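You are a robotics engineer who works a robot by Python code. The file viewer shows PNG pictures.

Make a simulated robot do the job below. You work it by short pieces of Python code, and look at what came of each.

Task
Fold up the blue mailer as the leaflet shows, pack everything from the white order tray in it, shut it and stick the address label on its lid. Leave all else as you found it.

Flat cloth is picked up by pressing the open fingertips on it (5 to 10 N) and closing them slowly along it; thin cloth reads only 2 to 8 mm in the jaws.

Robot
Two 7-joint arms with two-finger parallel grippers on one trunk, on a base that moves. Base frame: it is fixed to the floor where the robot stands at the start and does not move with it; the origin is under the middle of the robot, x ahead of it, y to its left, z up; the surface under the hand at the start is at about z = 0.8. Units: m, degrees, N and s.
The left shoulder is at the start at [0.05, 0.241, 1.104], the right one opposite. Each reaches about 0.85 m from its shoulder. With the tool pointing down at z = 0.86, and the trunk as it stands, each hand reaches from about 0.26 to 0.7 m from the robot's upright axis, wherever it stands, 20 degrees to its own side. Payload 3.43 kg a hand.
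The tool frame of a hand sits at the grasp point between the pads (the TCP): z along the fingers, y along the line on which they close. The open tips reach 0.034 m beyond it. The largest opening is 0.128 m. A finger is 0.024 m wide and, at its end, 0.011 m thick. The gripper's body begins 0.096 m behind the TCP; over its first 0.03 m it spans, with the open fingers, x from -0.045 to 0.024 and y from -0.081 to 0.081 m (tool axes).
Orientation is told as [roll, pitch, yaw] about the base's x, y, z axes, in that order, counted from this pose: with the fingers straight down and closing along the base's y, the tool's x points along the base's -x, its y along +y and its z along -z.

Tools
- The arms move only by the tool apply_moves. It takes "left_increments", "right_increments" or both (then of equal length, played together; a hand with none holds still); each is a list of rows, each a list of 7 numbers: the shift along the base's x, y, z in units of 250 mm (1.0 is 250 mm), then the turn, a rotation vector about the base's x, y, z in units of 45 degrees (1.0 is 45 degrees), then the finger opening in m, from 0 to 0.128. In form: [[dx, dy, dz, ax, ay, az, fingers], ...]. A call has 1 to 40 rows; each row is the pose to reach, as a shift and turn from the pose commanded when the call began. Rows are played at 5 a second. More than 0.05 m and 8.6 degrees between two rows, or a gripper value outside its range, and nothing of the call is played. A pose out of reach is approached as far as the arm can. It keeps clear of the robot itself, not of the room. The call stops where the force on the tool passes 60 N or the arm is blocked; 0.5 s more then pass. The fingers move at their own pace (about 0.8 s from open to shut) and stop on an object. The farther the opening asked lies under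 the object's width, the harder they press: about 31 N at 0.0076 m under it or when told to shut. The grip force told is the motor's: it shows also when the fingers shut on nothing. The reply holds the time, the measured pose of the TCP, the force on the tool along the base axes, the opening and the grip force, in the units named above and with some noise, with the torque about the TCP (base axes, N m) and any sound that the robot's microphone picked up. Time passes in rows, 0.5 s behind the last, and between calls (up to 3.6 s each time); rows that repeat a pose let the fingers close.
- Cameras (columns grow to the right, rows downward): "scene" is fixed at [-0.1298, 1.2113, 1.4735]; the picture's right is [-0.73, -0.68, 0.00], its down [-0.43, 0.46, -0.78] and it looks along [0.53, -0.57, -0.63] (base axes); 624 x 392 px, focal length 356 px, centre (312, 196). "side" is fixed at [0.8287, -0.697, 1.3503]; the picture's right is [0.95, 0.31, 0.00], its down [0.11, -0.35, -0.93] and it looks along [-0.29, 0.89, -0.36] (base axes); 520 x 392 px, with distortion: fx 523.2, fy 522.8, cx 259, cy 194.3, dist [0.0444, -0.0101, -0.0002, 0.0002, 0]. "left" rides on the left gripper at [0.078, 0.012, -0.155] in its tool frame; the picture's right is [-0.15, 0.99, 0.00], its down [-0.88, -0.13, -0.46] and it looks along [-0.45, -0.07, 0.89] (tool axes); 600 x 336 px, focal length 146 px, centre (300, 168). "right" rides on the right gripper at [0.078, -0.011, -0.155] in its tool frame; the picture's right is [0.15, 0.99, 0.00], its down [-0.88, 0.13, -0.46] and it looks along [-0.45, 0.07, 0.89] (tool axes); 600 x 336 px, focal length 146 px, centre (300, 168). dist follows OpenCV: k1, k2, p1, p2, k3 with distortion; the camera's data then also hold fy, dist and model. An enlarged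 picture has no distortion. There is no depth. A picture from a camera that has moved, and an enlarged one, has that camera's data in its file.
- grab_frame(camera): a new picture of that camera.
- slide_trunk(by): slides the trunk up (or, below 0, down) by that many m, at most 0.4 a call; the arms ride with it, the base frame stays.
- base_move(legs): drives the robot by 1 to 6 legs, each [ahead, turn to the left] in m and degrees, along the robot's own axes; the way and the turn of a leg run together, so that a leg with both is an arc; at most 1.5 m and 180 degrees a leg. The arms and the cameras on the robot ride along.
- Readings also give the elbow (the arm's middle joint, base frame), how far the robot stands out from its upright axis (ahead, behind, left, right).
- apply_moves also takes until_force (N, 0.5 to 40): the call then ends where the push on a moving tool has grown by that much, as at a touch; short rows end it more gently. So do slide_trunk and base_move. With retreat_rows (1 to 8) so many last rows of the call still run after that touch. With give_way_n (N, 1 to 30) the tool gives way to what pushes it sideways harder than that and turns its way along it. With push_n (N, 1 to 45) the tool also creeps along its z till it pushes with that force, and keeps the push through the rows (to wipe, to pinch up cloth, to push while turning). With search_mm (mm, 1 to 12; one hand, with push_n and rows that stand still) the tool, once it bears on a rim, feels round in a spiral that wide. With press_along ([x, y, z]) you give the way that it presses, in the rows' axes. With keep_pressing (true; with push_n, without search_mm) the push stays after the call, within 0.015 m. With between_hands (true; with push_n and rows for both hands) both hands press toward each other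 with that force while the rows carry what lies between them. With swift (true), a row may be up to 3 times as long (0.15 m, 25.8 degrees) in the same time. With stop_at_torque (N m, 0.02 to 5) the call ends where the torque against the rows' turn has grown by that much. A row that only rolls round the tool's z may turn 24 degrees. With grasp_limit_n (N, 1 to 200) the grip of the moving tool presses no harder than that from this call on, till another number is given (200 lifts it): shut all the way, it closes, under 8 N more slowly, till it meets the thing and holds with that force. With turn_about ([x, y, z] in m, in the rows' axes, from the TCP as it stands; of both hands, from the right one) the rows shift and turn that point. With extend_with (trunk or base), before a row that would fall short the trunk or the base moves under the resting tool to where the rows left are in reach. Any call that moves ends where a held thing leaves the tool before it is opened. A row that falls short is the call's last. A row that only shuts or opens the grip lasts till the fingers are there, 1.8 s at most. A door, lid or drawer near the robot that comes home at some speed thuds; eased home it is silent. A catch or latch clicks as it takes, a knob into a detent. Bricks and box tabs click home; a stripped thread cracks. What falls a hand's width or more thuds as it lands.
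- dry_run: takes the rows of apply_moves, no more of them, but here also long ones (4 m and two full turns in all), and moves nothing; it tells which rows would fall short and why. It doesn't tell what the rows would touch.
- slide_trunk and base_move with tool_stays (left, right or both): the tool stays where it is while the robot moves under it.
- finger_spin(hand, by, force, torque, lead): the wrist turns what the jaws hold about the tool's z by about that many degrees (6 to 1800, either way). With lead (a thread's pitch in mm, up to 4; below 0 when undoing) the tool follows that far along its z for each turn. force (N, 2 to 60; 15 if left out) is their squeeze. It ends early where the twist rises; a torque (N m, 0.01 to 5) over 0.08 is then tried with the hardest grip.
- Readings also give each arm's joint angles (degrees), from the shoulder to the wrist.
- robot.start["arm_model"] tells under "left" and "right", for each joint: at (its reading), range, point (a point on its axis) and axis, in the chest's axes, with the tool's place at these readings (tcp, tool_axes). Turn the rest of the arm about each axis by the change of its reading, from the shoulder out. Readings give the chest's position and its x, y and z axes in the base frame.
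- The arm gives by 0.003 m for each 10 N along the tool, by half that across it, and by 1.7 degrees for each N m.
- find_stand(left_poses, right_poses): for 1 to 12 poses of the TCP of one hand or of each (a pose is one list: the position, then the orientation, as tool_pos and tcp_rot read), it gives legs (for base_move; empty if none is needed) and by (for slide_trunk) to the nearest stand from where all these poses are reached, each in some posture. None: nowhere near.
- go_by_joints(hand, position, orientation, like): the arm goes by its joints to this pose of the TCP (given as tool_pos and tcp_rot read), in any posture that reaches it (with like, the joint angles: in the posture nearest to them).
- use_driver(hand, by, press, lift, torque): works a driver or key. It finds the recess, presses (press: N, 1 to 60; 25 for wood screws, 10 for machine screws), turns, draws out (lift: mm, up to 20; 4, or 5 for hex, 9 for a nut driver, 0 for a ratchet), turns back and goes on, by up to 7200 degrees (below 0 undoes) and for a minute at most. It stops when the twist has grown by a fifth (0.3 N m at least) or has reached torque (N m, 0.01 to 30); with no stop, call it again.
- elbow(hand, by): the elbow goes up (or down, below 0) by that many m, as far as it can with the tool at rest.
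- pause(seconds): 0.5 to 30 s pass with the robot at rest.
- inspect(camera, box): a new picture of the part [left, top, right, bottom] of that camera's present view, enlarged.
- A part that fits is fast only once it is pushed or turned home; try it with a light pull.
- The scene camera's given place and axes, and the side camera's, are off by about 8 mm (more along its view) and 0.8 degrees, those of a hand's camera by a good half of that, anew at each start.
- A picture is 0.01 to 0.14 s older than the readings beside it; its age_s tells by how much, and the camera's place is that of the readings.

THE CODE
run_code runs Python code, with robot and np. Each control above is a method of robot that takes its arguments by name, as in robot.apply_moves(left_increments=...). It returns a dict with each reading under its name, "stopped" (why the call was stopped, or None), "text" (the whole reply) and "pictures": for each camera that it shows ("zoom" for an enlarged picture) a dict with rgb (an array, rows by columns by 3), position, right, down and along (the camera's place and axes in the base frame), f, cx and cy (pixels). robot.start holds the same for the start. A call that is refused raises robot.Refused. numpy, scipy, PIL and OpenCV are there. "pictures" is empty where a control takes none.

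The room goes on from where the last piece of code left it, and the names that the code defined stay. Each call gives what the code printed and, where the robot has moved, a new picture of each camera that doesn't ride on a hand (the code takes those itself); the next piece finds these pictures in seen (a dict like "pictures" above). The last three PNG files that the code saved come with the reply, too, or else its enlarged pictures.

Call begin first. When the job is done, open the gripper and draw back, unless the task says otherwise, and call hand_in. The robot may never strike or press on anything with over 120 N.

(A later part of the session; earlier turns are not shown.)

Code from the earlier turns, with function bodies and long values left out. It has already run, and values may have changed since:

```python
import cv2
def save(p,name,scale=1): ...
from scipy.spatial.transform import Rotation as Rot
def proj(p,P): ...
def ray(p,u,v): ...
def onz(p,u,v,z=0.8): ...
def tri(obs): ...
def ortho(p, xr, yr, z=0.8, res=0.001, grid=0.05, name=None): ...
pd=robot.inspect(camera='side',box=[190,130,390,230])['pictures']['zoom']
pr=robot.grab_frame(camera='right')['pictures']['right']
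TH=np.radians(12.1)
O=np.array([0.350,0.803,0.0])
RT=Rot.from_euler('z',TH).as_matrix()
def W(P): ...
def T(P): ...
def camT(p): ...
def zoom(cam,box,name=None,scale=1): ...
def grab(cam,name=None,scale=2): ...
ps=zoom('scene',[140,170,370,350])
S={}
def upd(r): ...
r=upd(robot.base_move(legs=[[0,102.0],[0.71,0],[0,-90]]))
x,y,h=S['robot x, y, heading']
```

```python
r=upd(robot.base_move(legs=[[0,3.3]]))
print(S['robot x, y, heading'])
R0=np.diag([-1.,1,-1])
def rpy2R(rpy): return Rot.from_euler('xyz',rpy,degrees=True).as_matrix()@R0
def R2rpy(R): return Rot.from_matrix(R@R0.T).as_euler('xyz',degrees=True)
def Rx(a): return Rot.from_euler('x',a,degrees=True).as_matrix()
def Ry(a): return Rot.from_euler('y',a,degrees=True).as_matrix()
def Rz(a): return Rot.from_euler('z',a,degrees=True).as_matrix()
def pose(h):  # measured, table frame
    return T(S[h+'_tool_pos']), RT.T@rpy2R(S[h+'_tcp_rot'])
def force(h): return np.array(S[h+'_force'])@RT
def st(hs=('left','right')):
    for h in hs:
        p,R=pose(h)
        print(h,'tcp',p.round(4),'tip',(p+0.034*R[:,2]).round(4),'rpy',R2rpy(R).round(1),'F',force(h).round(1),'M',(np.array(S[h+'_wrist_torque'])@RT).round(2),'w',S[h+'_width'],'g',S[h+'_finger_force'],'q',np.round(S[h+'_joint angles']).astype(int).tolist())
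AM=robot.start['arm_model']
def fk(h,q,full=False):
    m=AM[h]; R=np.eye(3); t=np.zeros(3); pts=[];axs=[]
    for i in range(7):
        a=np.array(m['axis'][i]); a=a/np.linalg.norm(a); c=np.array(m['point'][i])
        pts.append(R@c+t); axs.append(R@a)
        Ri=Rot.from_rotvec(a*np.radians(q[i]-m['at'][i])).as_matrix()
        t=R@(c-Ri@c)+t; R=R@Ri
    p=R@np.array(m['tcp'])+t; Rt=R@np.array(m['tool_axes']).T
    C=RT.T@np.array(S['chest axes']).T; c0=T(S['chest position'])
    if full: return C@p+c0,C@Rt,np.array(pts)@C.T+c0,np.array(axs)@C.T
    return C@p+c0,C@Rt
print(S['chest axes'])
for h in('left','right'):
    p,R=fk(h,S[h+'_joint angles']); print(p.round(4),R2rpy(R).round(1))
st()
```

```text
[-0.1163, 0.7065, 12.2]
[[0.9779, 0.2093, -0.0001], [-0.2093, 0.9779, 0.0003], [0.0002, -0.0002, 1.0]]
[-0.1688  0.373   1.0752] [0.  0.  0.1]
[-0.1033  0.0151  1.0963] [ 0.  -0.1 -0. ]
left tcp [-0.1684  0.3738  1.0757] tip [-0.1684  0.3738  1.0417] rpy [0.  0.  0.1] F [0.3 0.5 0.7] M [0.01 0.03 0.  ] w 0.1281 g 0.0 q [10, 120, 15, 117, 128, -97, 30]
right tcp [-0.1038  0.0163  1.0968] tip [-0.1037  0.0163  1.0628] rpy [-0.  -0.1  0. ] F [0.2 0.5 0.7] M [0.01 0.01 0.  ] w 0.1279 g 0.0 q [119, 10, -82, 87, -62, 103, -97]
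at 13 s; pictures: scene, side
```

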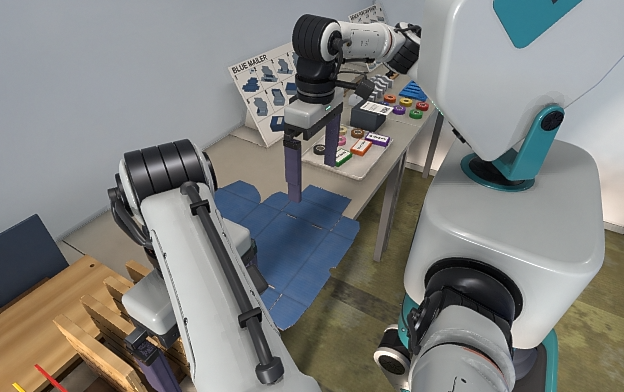

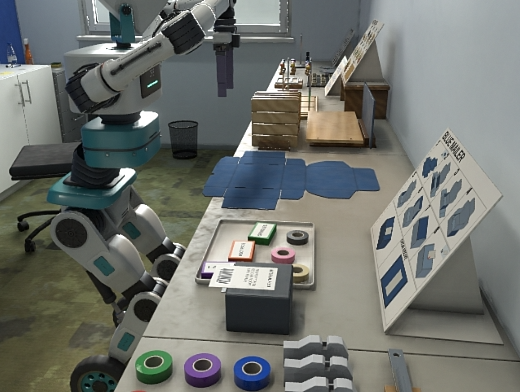

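```python
from scipy.spatial.transform import Slerp
CMD={}; WID={'left':0.128,'right':0.128}
def sync(hs=('left','right')):
    for h in hs: CMD[h]=pose(h)
sync()
TIP=0.034
def Rt(roll=0,pitch=0,yaw=0): return rpy2R([roll,pitch,yaw])
def Rzy(z,y):   # tool frame from finger direction z and closing axis y
    z=np.array(z,float); z/=np.linalg.norm(z); y=np.array(y,float); y-=z*(y@z); y/=np.linalg.norm(y)
    return np.stack([np.cross(y,z),y,z],1)
def tipof(h): p,R=CMD[h]; return p+TIP*R[:,2]
def wp(tip,R,w=None): return (np.array(tip,float)-TIP*R[:,2],R,w)
def _interp(a,b,n):
    (p0,Ra,w0),(p1,Rb,w1)=a,b
    rv=Rot.from_matrix(Rb@Ra.T).as_rotvec(); t0=p0+TIP*Ra[:,2]; t1=p1+TIP*Rb[:,2]; out=[]
    for i in range(1,n+1):
        s=i/n; R=Rot.from_rotvec(rv*s).as_matrix()@Ra
        out.append((t0+(t1-t0)*s-TIP*R[:,2],R,w1))
    return out
def _n(a,b,step,ang):
    d=max(np.linalg.norm(b[0]-a[0]),np.linalg.norm(b[0]+TIP*b[1][:,2]-a[0]-TIP*a[1][:,2])); an=np.degrees(Rot.from_matrix(b[1]@a[1].T).magnitude())
    return max(1,int(np.ceil(d/step-1e-6)),int(np.ceil(an/ang-1e-6)))
def plan(paths,step=0.025,ang=6,hold=0):
    cur={h:(CMD[h][0],CMD[h][1],WID[h]) for h in paths}; out={h:[] for h in paths}
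    N=max(len(v) for v in paths.values())
    for k in range(N):
        nx={}
        for h,v in paths.items():
            b=v[min(k,len(v)-1)]; nx[h]=(b[0],b[1],cur[h][2] if b[2] is None else b[2])
        n=max(_n(cur[h],nx[h],step,ang) for h in paths)
        for h in paths: out[h]+=_interp(cur[h],nx[h],n)
        cur=nx
    for h in paths: out[h]+=[out[h][-1]]*hold
    return out
def rows(h,seq):
    p0,Ra=CMD[h]
    return [[*map(float,RT@(p-p0)/0.25),*map(float,RT@Rot.from_matrix(R@Ra.T).as_rotvec()/np.radians(45)),float(w)] for p,R,w in seq]
LOG=[]
def play(seqs,quiet=False,**kw):
    N=len(next(iter(seqs.values())))
    for i in range(0,N,40):
        ch={h:s[i:i+40] for h,s in seqs.items()}
        r=upd(robot.apply_moves(**{h+'_increments':rows(h,s) for h,s in ch.items()},**kw)); LOG.append(r['text'])
        extra=[l for l in r['text'].split('\n') if not l.startswith(('clock','left_','right_','trunk travel','robot x','stands out','chest '))]
        if extra and not quiet: print('  >>',' | '.join(extra))
        for h,s in ch.items():
            WID[h]=s[-1][2]; pm,Rm=pose(h)
            off=np.linalg.norm(pm-s[-1][0]); offa=np.degrees(Rot.from_matrix(Rm@s[-1][1].T).magnitude())
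            if r['stopped'] or 'push_n' in kw or 'give_way_n' in kw: CMD[h]=(pm,Rm)
            elif off>0.003+0.0004*np.linalg.norm(force(h)) or offa>3:
                print('  !! %s off by %.4f, %.1f deg'%(h,off,offa)); CMD[h]=(pm,Rm)
            else: CMD[h]=s[-1][:2]
        if r['stopped']:
            if not quiet: print('  stopped:',r['stopped'])
            return r
    return r
def go(left=None,right=None,step=0.025,ang=6,hold=0,quiet=False,**kw):
    paths={h:(v if isinstance(v,list) else [v]) for h,v in(('left',left),('right',right)) if v is not None}
    return play(plan(paths,step,ang,hold),quiet,**kw)
def mv(h,path,**kw): return go(**{h:path},**kw)
def rel(h,d,w=None,**kw): return mv(h,(CMD[h][0]+np.array(d,float),CMD[h][1],w),**kw)
def grip(h,w,hold=2,**kw): return mv(h,(CMD[h][0],CMD[h][1],w),hold=hold,**kw)
def dry(left=None,right=None):
    paths={h:(v if isinstance(v,list) else [v]) for h,v in(('left',left),('right',right)) if v is not None}
    for step,ang in((0.04,8),(0.08,16),(0.2,30),(1,90)):
        s=plan(paths,step,ang)
        if len(next(iter(s.values())))<=40: break
    r=robot.dry_run(**{h+'_increments':rows(h,v) for h,v in s.items()}); print(r['text']); return r
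def byj(h,w,like=None):
    kw={} if like is None else {'like':[float(x) for x in like]}
    r=upd(robot.go_by_joints(hand=h,position=[float(x) for x in W(w[0])],orientation=[float(x) for x in R2rpy(RT@w[1])],**kw)); sync([h])
    if r['stopped']: print(r['stopped'])
    return r
go(right=wp([0.0,0.0,0.98],Rt()))
st(['right'])
pr=grab('right','a.png')
pz=zoom('right',[200,40,420,200],'b.png',2)
ortho(pz,(-0.2,0.42),(-0.33,0.33),z=0.803,res=0.0006,name='c.png');
```

```text
>> right joints allow a turn about the tool's z of: [310.0, -60.0]
right tcp [ 3.0000e-04 -4.0000e-04  1.0129e+00] tip [ 3.000e-04 -4.000e-04  9.789e-01] rpy [0. 0. 0.] F [0.2 0.3 1. ] M [-0.01 -0.01  0.01] w 0.1279 g 0.0 q [108, 9, -89, 75, -74, 98, -113]
at 14 s; pictures: scene, side, a.png, b.png, c.png
```

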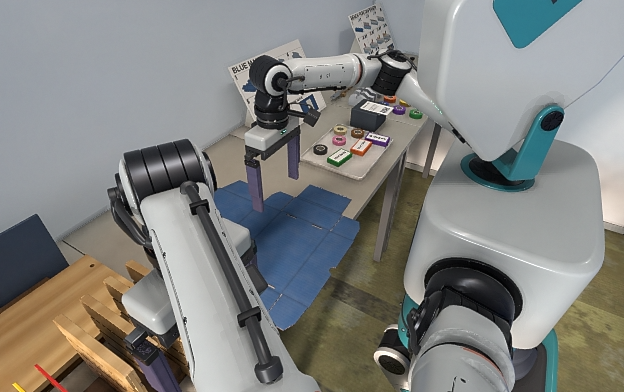

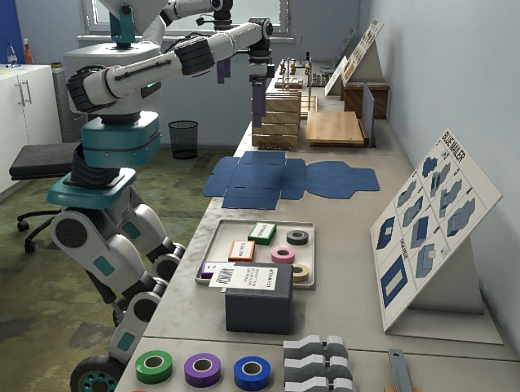

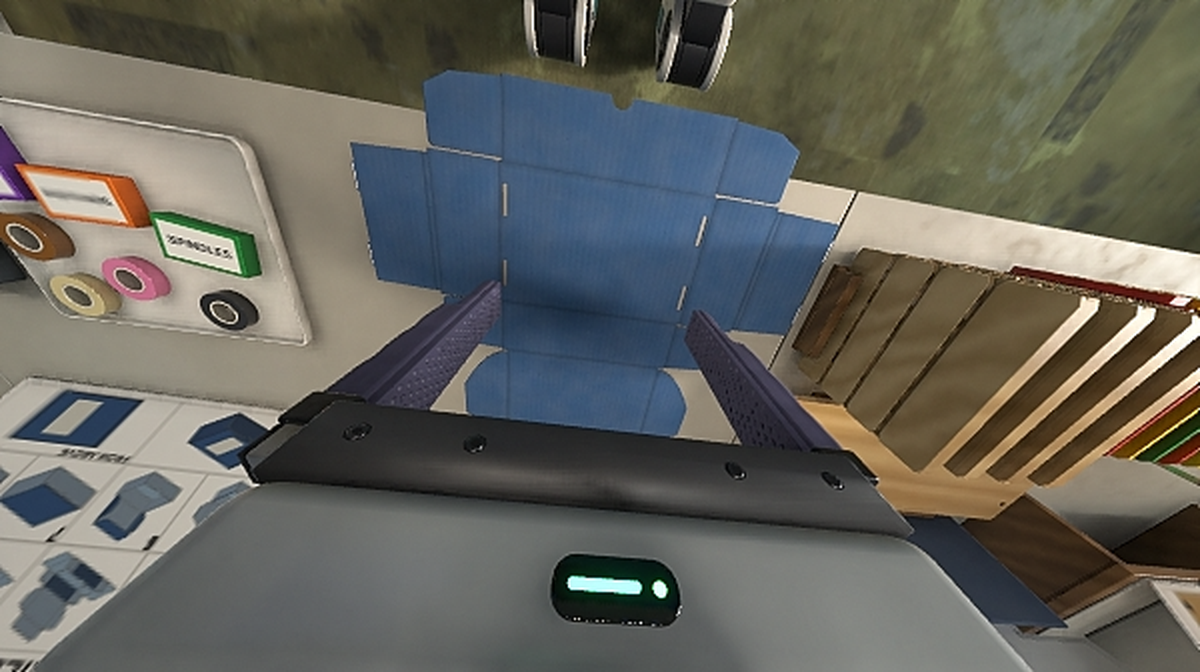

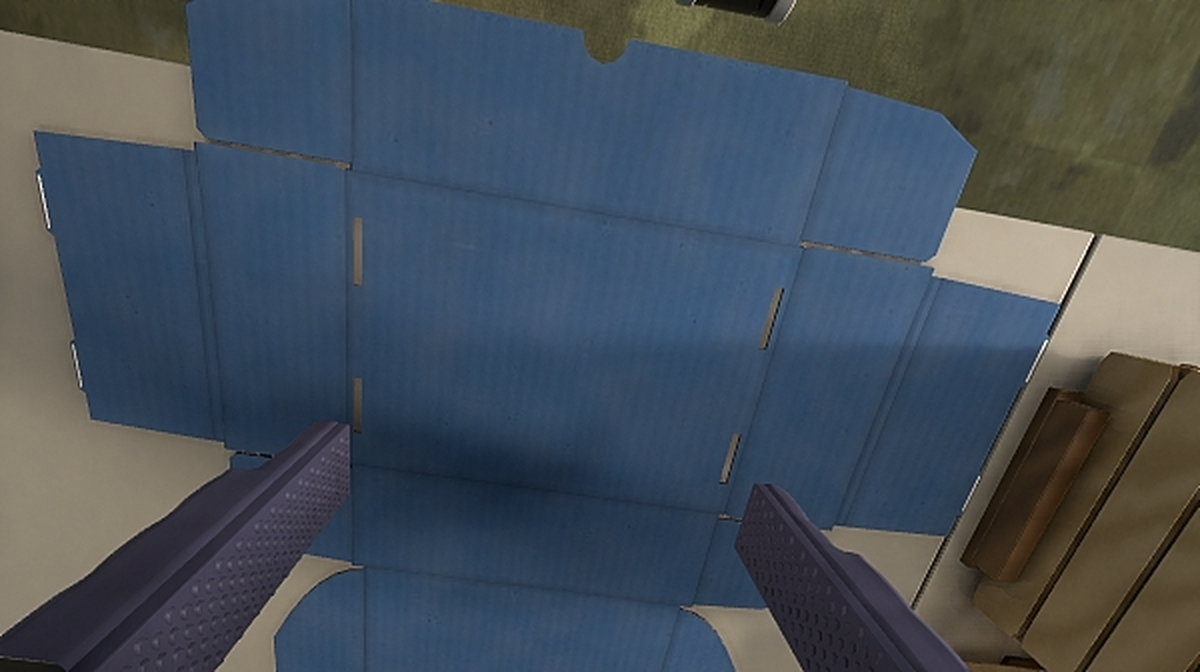

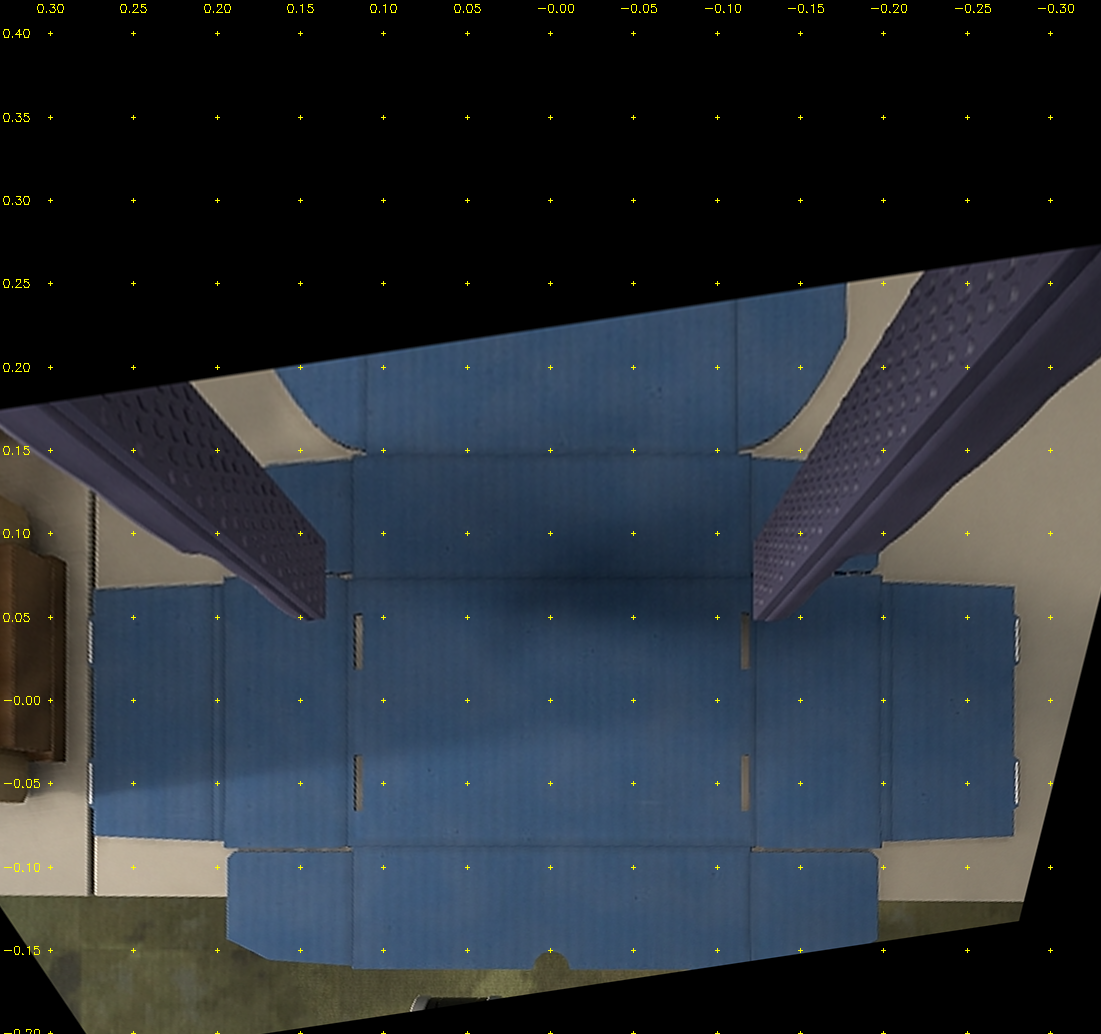

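```python
go(right=wp([0.0,0.0,0.86],Rt(),0.0),hold=2)
st(['right'])
def touch(h,d,F=3,step=0.002,**kw):
    r=rel(h,d,step=step,until_force=F,quiet=True,**kw); p,R=pose(h); print('touch',r['stopped'],'tip',(p+TIP*R[:,2]).round(4),'F',force(h).round(1)); return r
touch('right',[0,0,-0.07],3,step=0.003)
print(LOG[-1])
```

```text
>> right joints allow a turn about the tool's z of: [300.0, -60.0]
right tcp [3.000e-04 6.000e-04 8.914e-01] tip [3.000e-04 6.000e-04 8.574e-01] rpy [-0.1  0.   0. ] F [-0.3 -0.6  0. ] M [ 0.02 -0.    0.  ] w 0.0001 g 24.4 q [98, 10, -97, 81, -81, 86, -110]
touch stopped in row 22 (right hand): the force on the tool changed by as much as was asked; the commanded pose now lies on the row's line, as far along as the tool got tip [-7.000e-04  2.000e-04  8.039e-01] F [-0.2 -1.   0.7]
clock: 20.6
left_tool_pos: [0.1067, 1.1334, 1.0757]
left_tcp_rot: [0.0, 0.0, 12.2]
left_force: [-0.1, 0.3, 0.3]
left_wrist_torque: [0.01, 0.0, -0.02]
left_width: 0.1281
left_finger_force: 0.0
left_joint angles: [9.4, 119.8, 14.9, 116.6, 127.8, -96.9, 30.5]
left_elbow: [-0.18, 1.2133, 1.2623]
right_tool_pos: [0.3493, 0.8032, 0.8379]
right_tcp_rot: [-0.3, 0.1, 12.1]
right_force: [0.0, -1.0, 0.7]
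right_wrist_torque: [-0.01, -0.03, -0.01]
right_width: 0.0001
right_finger_force: 24.4
right_joint angles: [93.0, 10.0, -99.8, 81.1, -85.5, 81.5, -109.6]
right_elbow: [0.2904, 0.5131, 1.1141]
right joints allow a turn about the tool's z of: [280.0, -60.0]
trunk travel left (down, up): [-0.275, 0.126]
robot x, y, heading: [-0.1164, 0.7066, 12.2]
stands out: [0.521, 0.28, 0.581, 0.338]
chest position: [-0.1153, 0.7055, 1.1037]
chest axes: [[0.9779, 0.2092, 0.0001], [-0.2092, 0.9779, 0.0], [-0.0001, -0.0001, 1.0]]
stopped in row 22 (right hand): the force on the tool changed by as much as was asked; the commanded pose now lies on the row's line, as far along as the tool got
at 21 s; pictures: scene, side
```

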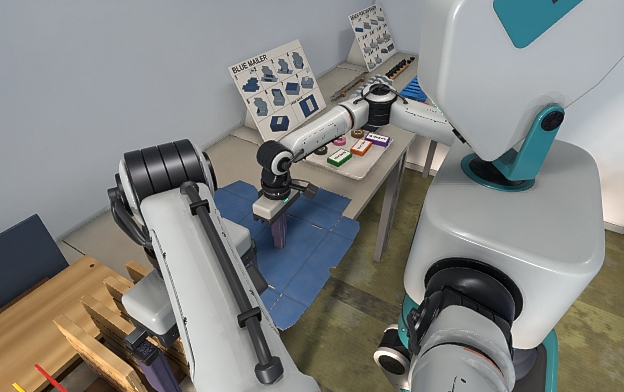

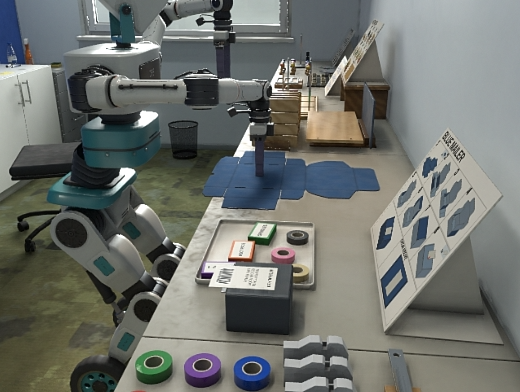

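```python
def fmean(h,t=0.6):
    upd(robot.pause(seconds=t)); p,R=pose(h); return (p+TIP*R[:,2]),force(h)
for i in range(3):
    rel('right',[0,0,-0.001],quiet=True); t,f=fmean('right'); print(t.round(4),f.round(1))
side_tip=[(zoom('side',[230,140,290,190],'a.png',2),zoom('scene',[255,215,305,260],'b.png',2),pose('right'))]
rel('right',[0,0,0.03],quiet=True)
go(right=wp([0.13,-0.25,0.83],Rt()),quiet=True)
touch('right',[0,0,-0.04],3,step=0.002)
for i in range(3):
    rel('right',[0,0,-0.001],quiet=True); t,f=fmean('right'); print(t.round(4),f.round(1))
rel('right',[0,0,0.1],quiet=True)
```

```text
[-7.000e-04  3.000e-04  8.039e-01] [-0.2 -0.7  2.4]
[-8.000e-04  3.000e-04  8.039e-01] [-1.   0.6  3.8]
[-6.000e-04  5.000e-04  8.038e-01] [-2.  -2.   7.1]
touch stopped in row 17 (right hand): the force on the tool changed by as much as was asked; the commanded pose now lies on the row's line, as far along as the tool got tip [ 0.1303 -0.2493  0.7989] F [-0.4 -0.1  1.2]
[ 0.1303 -0.2495  0.7989] [-0.8  1.7  2.4]
[ 0.1303 -0.2494  0.7989] [-0.7  0.9  4.9]
[ 0.1302 -0.2495  0.7989] [1.1 1.4 6.8]
at 35 s; pictures: scene, side, a.png, b.png
```

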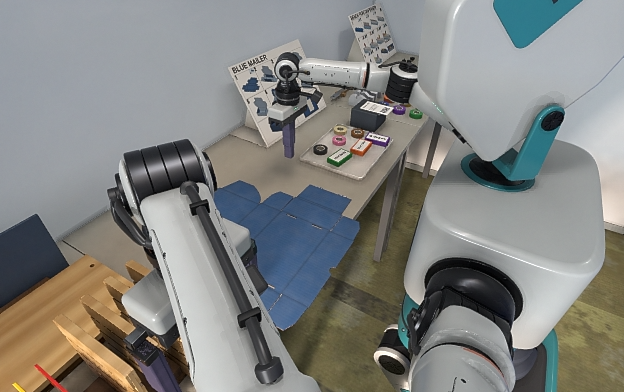

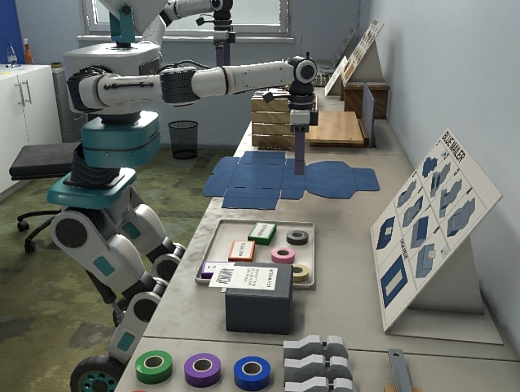

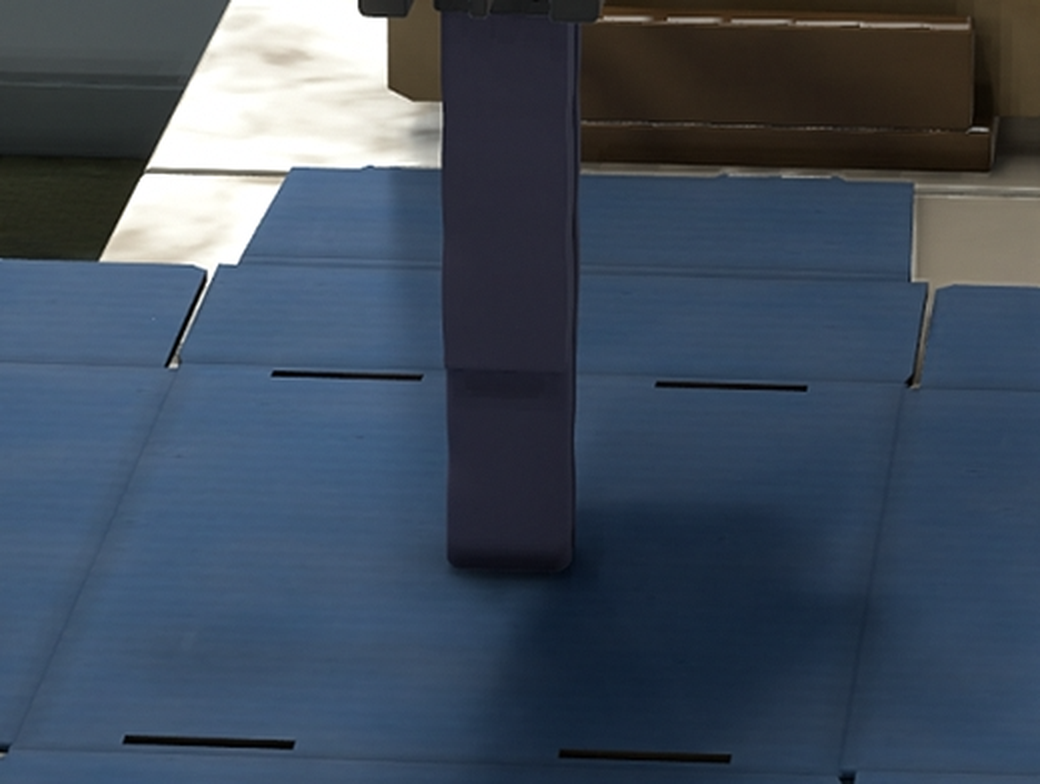

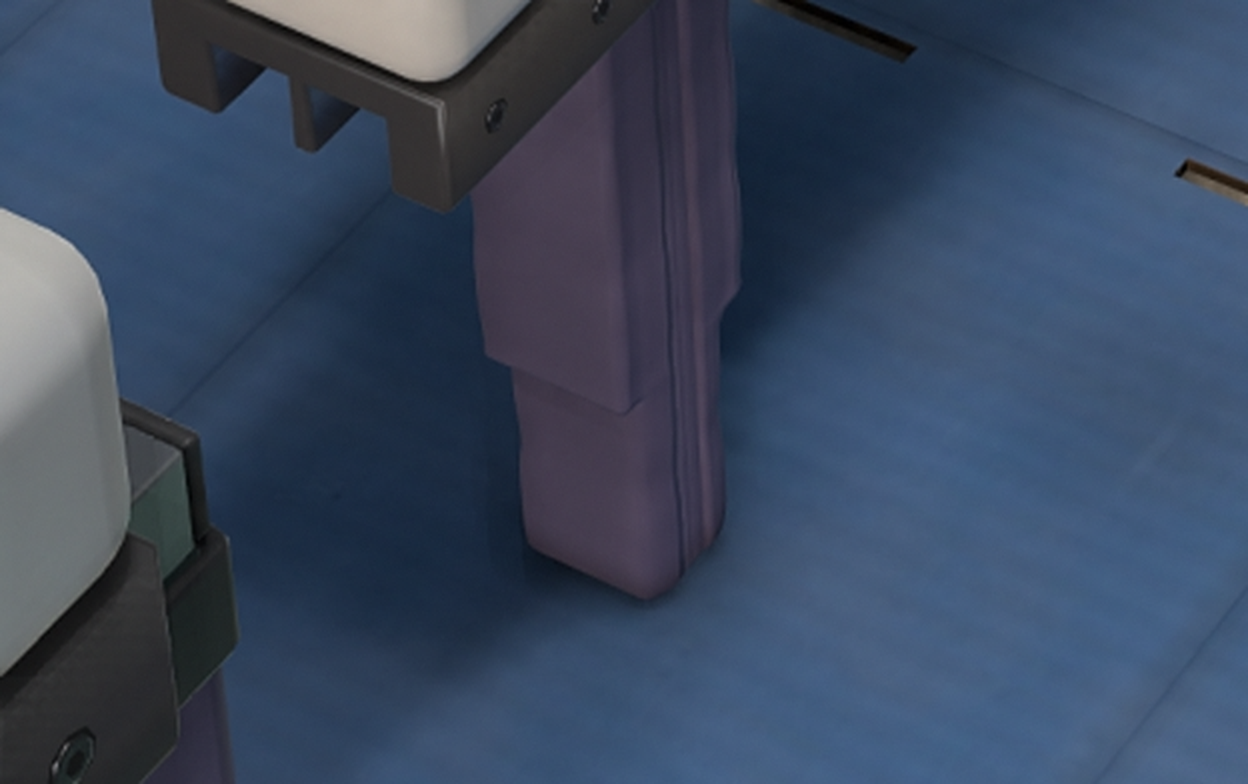

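```python
def snap(cam,box=None):
    p=grab(cam) if box is None else zoom(cam,box)
    if cam in('left','right'): p['tool']=pose(cam)
    p['cam']=cam
    return p
VR=[]
for tip,R in [([0.0,-0.02,0.98],Rt()),([0.05,-0.05,0.98],Rt(0,0,45)),([0.0,-0.08,1.0],Rt(0,0,-45)),([0.0,-0.05,0.90],Rt(0,0,0)),([0.05,-0.06,0.93],Rt(20,-20,0)),([0.0,-0.02,0.95],Rt(15,0,90))]:
    go(right=wp(tip,R,0.128),quiet=True,hold=2); upd(robot.pause(seconds=0.5))
    st(['right'])
    VR.append(snap('right',[150,20,450,188]))
save(np.vstack([np.hstack([VR[i]['rgb'],VR[i+1]['rgb']]) for i in(0,2,4)]),'a.png')
```

```text
right tcp [-9.0000e-04 -2.0900e-02  1.0151e+00] tip [-0.001  -0.0206  0.9811] rpy [ 0.4  0.1 -0.1] F [ 0.3 -0.3 -0.8] M [-0.02 -0.04  0.02] w 0.1279 g 0.1 q [108, 13, -89, 78, -74, 99, -113]
right tcp [ 0.0503 -0.05    1.014 ] tip [ 0.0502 -0.0501  0.98  ] rpy [ 0.   0.3 45.1] F [-0.1  0.4  0. ] M [-0.04  0.01  0.01] w 0.1279 g 0.1 q [105, 12, -87, 66, -79, 102, -169]
right tcp [-4.0000e-04 -8.0800e-02  1.0333e+00] tip [-3.000e-04 -8.060e-02  9.993e-01] rpy [  0.4  -0.  -45.3] F [ 0.2  1.5 -0.6] M [-0.01  0.    0.  ] w 0.1279 g 0.1 q [113, 22, -92, 83, -70, 98, -72]
right tcp [ 0.0011 -0.0499  0.9346] tip [ 9.000e-04 -4.990e-02  9.006e-01] rpy [ 0.1  0.3 -0.1] F [-0.5 -0.9  0. ] M [-0.03  0.03  0.01] w 0.1279 g 0.0 q [101, 19, -93, 87, -80, 91, -112]
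right tcp [ 0.0379 -0.0732  0.9625] tip [ 0.0487 -0.0614  0.9325] rpy [ 20.2 -19.8   0. ] F [ 0.4 -0.6 -1. ] M [0.02 0.01 0.  ] w 0.1279 g 0.0 q [98, 39, -88, 105, -91, 69, -116]
  !! right off by 0.0342, 40.4 deg
right tcp [ 0.0236 -0.0493  0.9744] tip [ 0.0209 -0.0401  0.9418] rpy [13.5 -9.5 50.8] F [-0.7  0.7 -0.3] M [-0.01  0.01  0.01] w 0.1279 g 0.1 q [85, 21, -64, 79, -87, 102, -172]
at 53 s; pictures: scene, side, a.png
```

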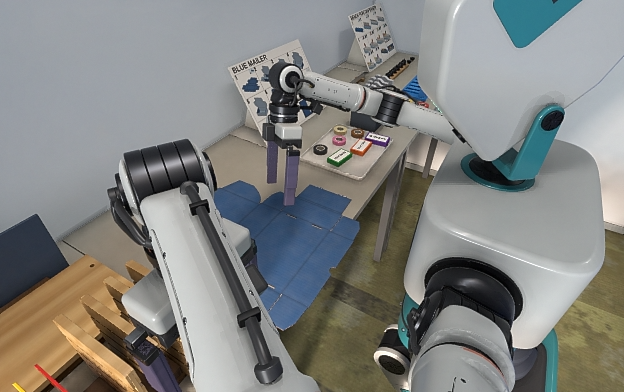

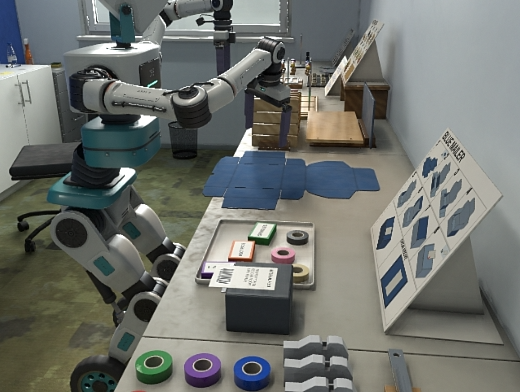

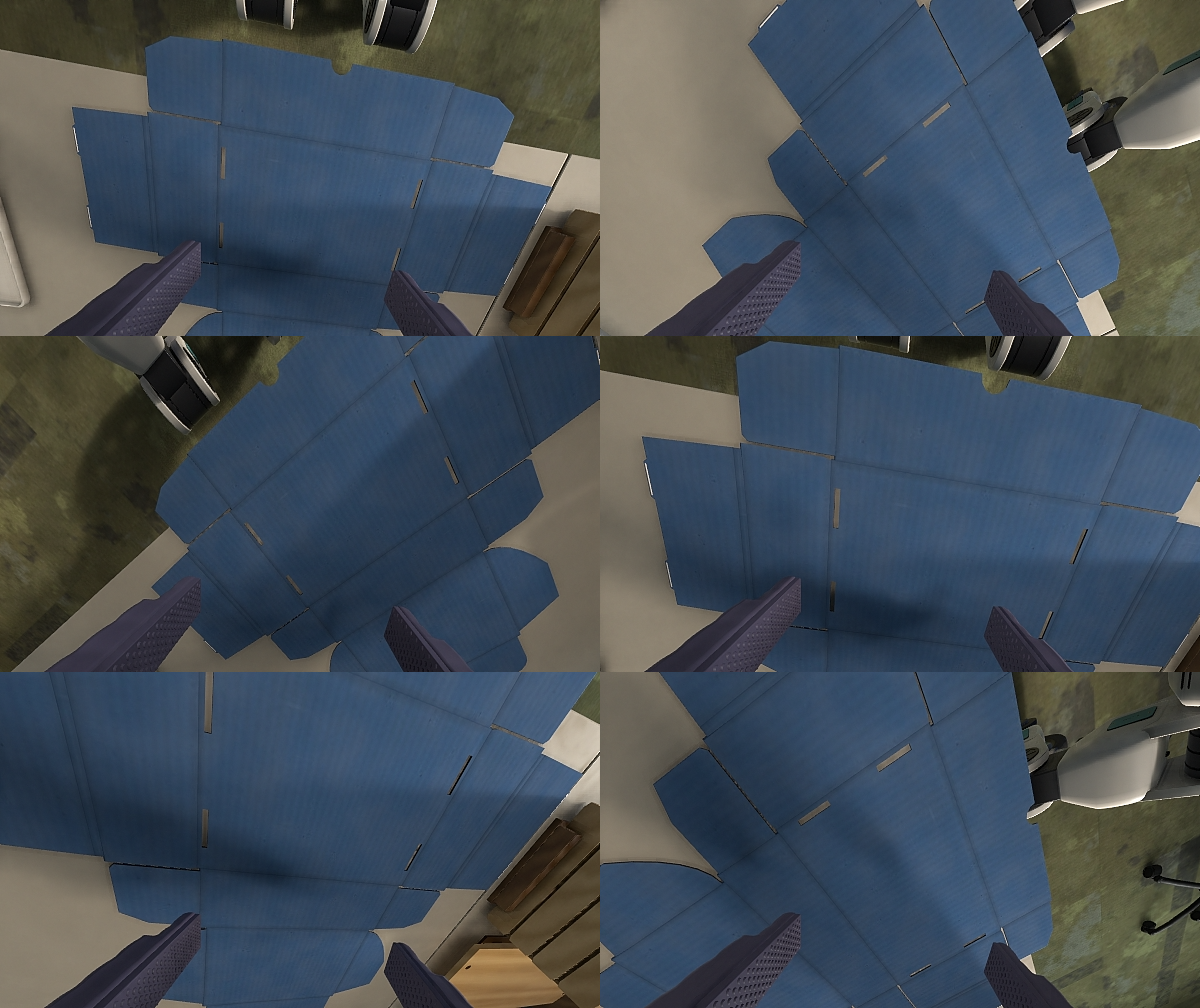

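```python
from scipy.optimize import least_squares
def ik(h,p,R,q0,wq=0.002):
    rg=np.array(AM[h]['range']); q0=np.clip(np.array(q0,float),rg[:,0]+2.1,rg[:,1]-2.1)
    def f(q):
        pp,RR=fk(h,q); return np.r_[(pp-p)*100,Rot.from_matrix(RR@R.T).as_rotvec()*20,wq*(q-q0)]
    s=least_squares(f,q0,bounds=(rg[:,0]+2,rg[:,1]-2),max_nfev=60); e=f(s.x)
    return s.x,np.linalg.norm(e[:3])/100,np.degrees(np.linalg.norm(e[3:6])/20)
def iks(h,w,n=20,seed=0):
    rg=np.array(AM[h]['range']); rng=np.random.default_rng(seed); out=[]
    for i in range(n):
        q,ep,er=ik(h,w[0],w[1],rng.uniform(rg[:,0],rg[:,1]))
        if ep<0.002 and er<1:
            mg=np.min(np.minimum(q-rg[:,0],rg[:,1]-q)); out.append((mg,q,fk(h,q,True)[2][3]))
    out.sort(key=lambda t:-t[0])
    for mg,q,e in out: print(' margin %.0f'%mg,q.round().astype(int).tolist(),'elbow',e.round(2))
    return out
r=dry(right=wp([-0.05,-0.30,1.0],Rt()))
print(r.keys())
go(right=wp([-0.05,-0.30,1.0],Rt())); st(['right'])
iks('left',wp([0,0.03,0.95],Rt()));
r=dry(left=[wp([-0.15,0.15,1.04],Rt()),wp([0,0.03,0.98],Rt()),wp([0,0.03,0.98],Rt(0,0,170))])
```

```text
every row is in reach
dict_keys(['stopped', 'text', 'every row is in reach', 'pictures'])
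  >> right joints allow a turn about the tool's z of: [310.0, -40.0]
right tcp [-0.0497 -0.2981  1.033 ] tip [-0.0496 -0.2982  0.999 ] rpy [-0.1 -0.1  0.2] F [ 0.8  0.4 -0.1] M [-0.02  0.01  0.01] w 0.1279 g 0.0 q [112, 58, -87, 102, -74, 108, -134]
 margin 26 [112, 13, -100, 81, -68, 89, -114] elbow [-0.14  0.3   1.22]
 margin 16 [102, 14, -85, 81, -80, 99, -111] elbow [-0.13  0.3   1.17]
 margin 9 [95, 13, -76, 81, -87, 106, -111] elbow [-0.12  0.29  1.14]
 margin 2 [89, 10, -66, 81, 85, -113, 69] elbow [-0.12  0.28  1.1 ]
 margin 2 [89, 10, -66, 81, 85, -113, 69] elbow [-0.12  0.28  1.1 ]
 margin 2 [89, 10, -66, 81, 85, -113, 69] elbow [-0.12  0.28  1.1 ]
 margin 2 [89, 10, -66, 81, 85, -113, 69] elbow [-0.12  0.28  1.1 ]
left hand would fall short: row 8, 9, 10, 11, 12, 13, 14, 15, 16, 17, 18, 19, 20, 21, 22, 23, 24, 25, 26, 27, 28, 29, 30, 31, 32, 33, 34 (row 8: joint 2 at its end (1 is at the shoulder); short by 0.006 m and 0.0 degrees; another posture of the arm reaches the last pose; with extend_with the robot looks for a place from which the rows are in reach)
at 56 s; pictures: scene, side
```

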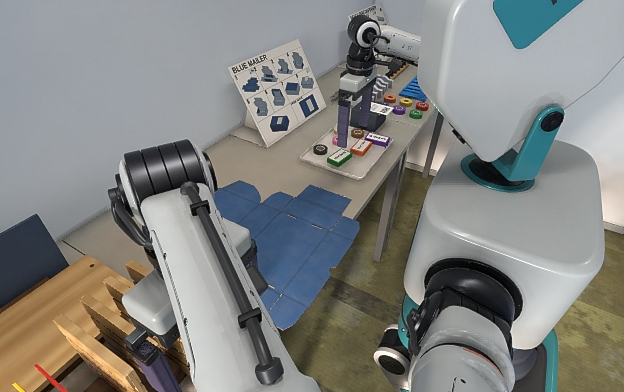

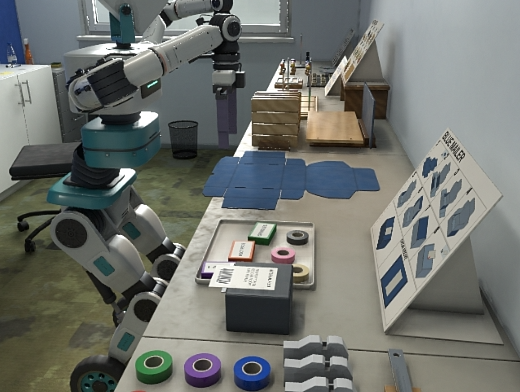

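```python
def reach_ok(seqs):
    N=len(next(iter(seqs.values()))); idx=np.unique(np.linspace(0,N-1,min(N,40)).round().astype(int))
    r=robot.dry_run(**{h+'_increments':rows(h,[s[i] for i in idx]) for h,s in seqs.items()})
    return r['text'].startswith('every row is in reach'),r['text']
class Short(Exception): pass
def go(left=None,right=None,step=0.025,ang=6,hold=0,quiet=True,check=True,**kw):
    paths={h:(v if isinstance(v,list) else [v]) for h,v in(('left',left),('right',right)) if v is not None}
    s=plan(paths,step,ang,hold)
    if check:
        ok,t=reach_ok(s)
        if not ok: raise Short(t)
    r=play(s,True,**kw)
    extra=[l for l in r['text'].split('\n') if not l.startswith(('clock','left_','right_','trunk travel','robot x','stands out','chest ','right joints allow','left joints allow'))]
    if extra and not('until_force' in kw and quiet and all(l.startswith('stopped in') and 'changed by as much' in l for l in extra)): print('  >>',' | '.join(extra))
    return r
def touch(h,d,F=3,step=0.002,**kw):
    r=rel(h,d,step=step,until_force=F,**kw); p,R=pose(h); print('touch' if r['stopped'] else 'NO touch','tip',(p+TIP*R[:,2]).round(4),'F',force(h).round(1)); return r
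rel('left',[0,0,0.07])
st(['left'])
r=byj('left',wp([-0.12,0.2,1.10],Rt()),like=[120,45,-85,105,-65,108,-125]); print(r['text'])
```

```text
left tcp [-0.1692  0.375   1.1456] tip [-0.1692  0.375   1.1116] rpy [0. 0. 0.] F [-0.2  0.9  0. ] M [-0.   -0.01  0.03] w 0.1281 g 0.1 q [8, 127, 21, 106, 135, -104, 26]
Traceback (most recent call last):
  File "code13", line 21, in <module>
    r=byj('left',wp([-0.12,0.2,1.10],Rt()),like=[120,45,-85,105,-65,108,-125]); print(r['text'])
  File "code8", line 72, in byj
    r=upd(robot.go_by_joints(hand=h,position=[float(x) for x in W(w[0])],orientation=[float(x) for x in R2rpy(RT@w[1])],**kw)); sync([h])
          ~~~~~~~~~~~~~~~~~~^^^^^^^^^^^^^^^^^^^^^^^^^^^^^^^^^^^^^^^^^^^^^^^^^^^^^^^^^^^^^^^^^^^^^^^^^^^^^^^^^^^^^^^^^^^^^^^^^
Refused: it found no way there; nothing moved
at 57 s; pictures: scene, side
```

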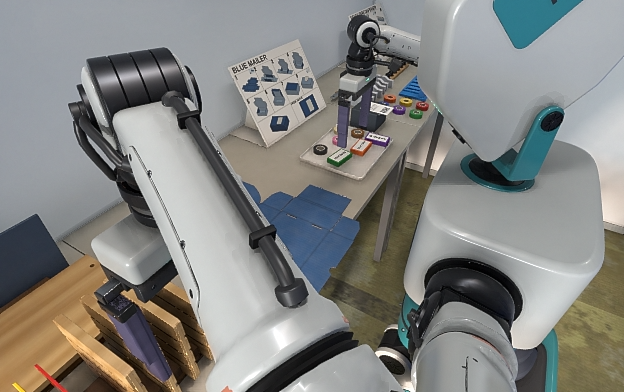

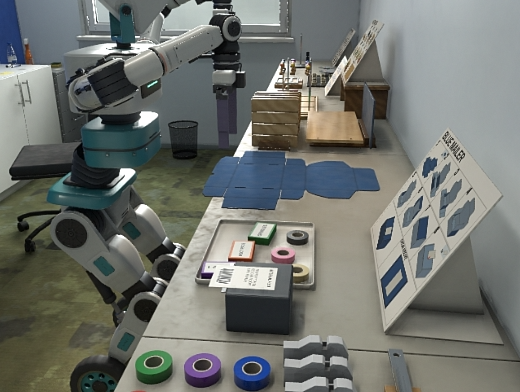

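```python
q0=np.array(S['left_joint angles']); w=wp([-0.10,0.25,1.08],Rt())
q1,ep,er=ik('left',w[0],w[1],[120,45,-95,105,-65,100,-125]); print(q1.round(),ep,er)
for s in np.linspace(0,1,11):
    p,R,pts,ax=fk('left',q0+(q1-q0)*s,True); print(round(s,1),'tip',(p+TIP*R[:,2]).round(2),'z',R[:,2].round(2),'elbow',pts[3].round(2),'wrist',pts[5].round(2))
```

```text
[ 129.   52.  -92.  104.  -59.  111. -122.] 1.2674809195396513e-06 0.0001541988702320109
0.0 tip [-0.17  0.37  1.11] z [ 0. -0. -1.] elbow [-0.43  0.49  1.3 ] wrist [-0.17  0.37  1.38]
0.1 tip [-0.06  0.45  1.13] z [ 0.5   0.04 -0.87] elbow [-0.46  0.51  1.26] wrist [-0.19  0.43  1.37]
0.2 tip [0.02 0.51 1.2 ] z [ 0.84  0.12 -0.54] elbow [-0.47  0.53  1.21] wrist [-0.2   0.48  1.34]
0.3 tip [0.06 0.54 1.28] z [ 0.98  0.13 -0.11] elbow [-0.46  0.55  1.17] wrist [-0.2   0.5   1.31]
0.4 tip [0.07 0.51 1.37] z [ 0.96 -0.01  0.29] elbow [-0.44  0.55  1.13] wrist [-0.18  0.51  1.29]
0.5 tip [0.05 0.41 1.42] z [ 0.78 -0.31  0.55] elbow [-0.4   0.55  1.11] wrist [-0.16  0.49  1.27]
0.6 tip [0.   0.28 1.42] z [ 0.48 -0.68  0.56] elbow [-0.36  0.55  1.11] wrist [-0.13  0.46  1.27]
0.7 tip [-0.06  0.16  1.35] z [ 0.15 -0.95  0.26] elbow [-0.33  0.54  1.12] wrist [-0.11  0.42  1.28]
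0.8 tip [-0.11  0.1   1.23] z [-0.07 -0.96 -0.27] elbow [-0.29  0.52  1.15] wrist [-0.09  0.36  1.31]
0.9 tip [-0.12  0.14  1.12] z [-0.11 -0.61 -0.78] elbow [-0.27  0.5   1.19] wrist [-0.09  0.3   1.33]
1.0 tip [-0.1   0.25  1.08] z [-0.  0. -1.] elbow [-0.26  0.47  1.23] wrist [-0.1   0.25  1.35]
at 57 s; pictures: none, as the robot has not moved
```

```python
def jpath(h,q1,n=5):
    q0=np.array(S[h+'_joint angles']); q1=np.array(q1,float)
    for s in np.linspace(0,1,n+1)[1:]:
        q=q0+(q1-q0)*s; p,R=fk(h,q); byj(h,(p,R),like=q); print(np.round(q).astype(int).tolist(),np.round(S[h+'_joint angles']).astype(int).tolist())
q1=ik('left',*wp([-0.10,0.25,1.08],Rt())[:2],[135,45,-105,105,-60,100,-125])[0]; print(q1)
jpath('left',q1)
st()
```

```text
[ 137.97757703   50.754283   -104.11632763  103.72625869  -55.13357718
  105.78098489 -125.85890292]
[34, 112, -4, 105, 97, -62, -4] [34, 110, -2, 105, 96, -64, -4]
[60, 96, -29, 105, 59, -20, -35] [38, 107, -17, 105, 38, -11, -4]
[86, 81, -54, 104, 21, 22, -65] [105, 83, -76, 105, 30, 23, -72]
[112, 66, -79, 104, -17, 64, -95] [108, 66, -74, 104, -19, 64, -93]
[138, 51, -104, 104, -55, 106, -126] [138, 50, -104, 103, -55, 106, -126]
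left tcp [-0.1007  0.2505  1.1181] tip [-0.1008  0.2505  1.0841] rpy [ 0.1  0.1 -0.1] F [-0.2  0.4  0.2] M [0.03 0.03 0.  ] w 0.1281 g 0.0 q [138, 50, -104, 103, -55, 106, -126]
right tcp [-0.05   -0.298   1.0327] tip [-0.0499 -0.2982  0.9987] rpy [-0.2 -0.1  0.3] F [ 0.3 -0.5  0.3] M [ 0.01 -0.01  0.  ] w 0.1279 g 0.1 q [111, 58, -86, 102, -74, 108, -134]
at 67 s; pictures: scene, side
```

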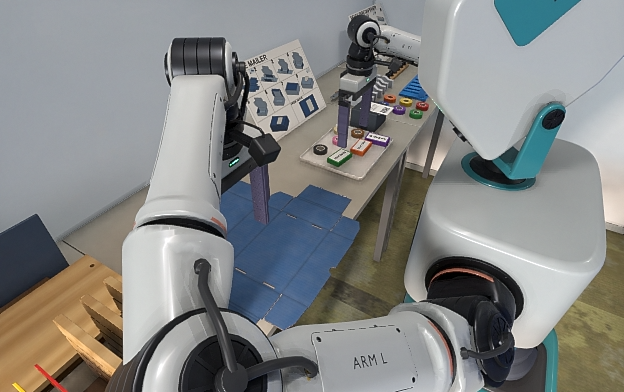

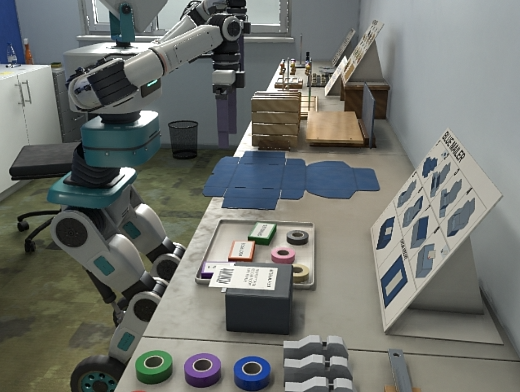

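```python
VL=[]
for tip,R in [([0.0,0.02,0.98],Rt()),([0.05,0.05,0.98],Rt(0,0,-40)),([0.0,0.06,1.0],Rt(0,0,45)),([0.06,0.06,0.98],Rt(0,0,120)),([0.0,0.05,0.90],Rt(0,0,0)),([0.08,0.04,0.96],Rt(-15,-25,0))]:
    go(left=wp(tip,R,0.128),hold=2); upd(robot.pause(seconds=0.5))
    st(['left'])
    VL.append(snap('left',[150,20,450,188]))
go(left=wp([-0.08,0.15,1.0],Rt()))
save(np.vstack([np.hstack([VL[i]['rgb'],VL[i+1]['rgb']]) for i in(0,2,4)]),'a.png')
```

```text
left tcp [6.0000e-04 2.0500e-02 1.0118e+00] tip [6.000e-04 2.050e-02 9.778e-01] rpy [0. 0. 0.] F [0.1 0.1 0.4] M [-0.   -0.01 -0.04] w 0.1281 g 0.1 q [119, 10, -106, 77, -60, 87, -118]
left tcp [0.051  0.0505 1.0138] tip [0.0509 0.0504 0.9798] rpy [ -0.2   0.  -40. ] F [-0.6  0.4 -0.1] M [ 0.03 -0.02 -0.01] w 0.1281 g 0.0 q [114, 10, -103, 66, -65, 93, -166]
left tcp [5.0000e-04 6.0000e-02 1.0324e+00] tip [6.000e-04 6.000e-02 9.984e-01] rpy [-0.2 -0.1 45. ] F [ 0.1 -0.1  0.1] M [ 0.01 -0.03  0.  ] w 0.1281 g 0.0 q [126, 15, -112, 80, -54, 86, -77]
left tcp [0.0617 0.0601 1.0127] tip [0.0617 0.0601 0.9787] rpy [  0.    0.  120.2] F [-0.2  1.2 -0.1] M [ 0.01 -0.01 -0.01] w 0.1281 g 0.1 q [125, 6, -125, 64, -46, 83, -16]
left tcp [-0.      0.0495  0.9334] tip [-0.      0.0494  0.8994] rpy [-0.2  0.   0.3] F [-0.1  0.7  0.5] M [ 0.02 -0.01  0.  ] w 0.1281 g 0.0 q [114, 15, -111, 86, -65, 78, -116]
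left tcp [0.0663 0.0489 0.988 ] tip [0.0802 0.0401 0.9582] rpy [-15.1 -25.    0.2] F [-0.1  0.1 -0.1] M [0.   0.01 0.  ] w 0.1281 g 0.1 q [119, 27, -112, 99, -83, 56, -112]
at 90 s; pictures: scene, side, a.png
```

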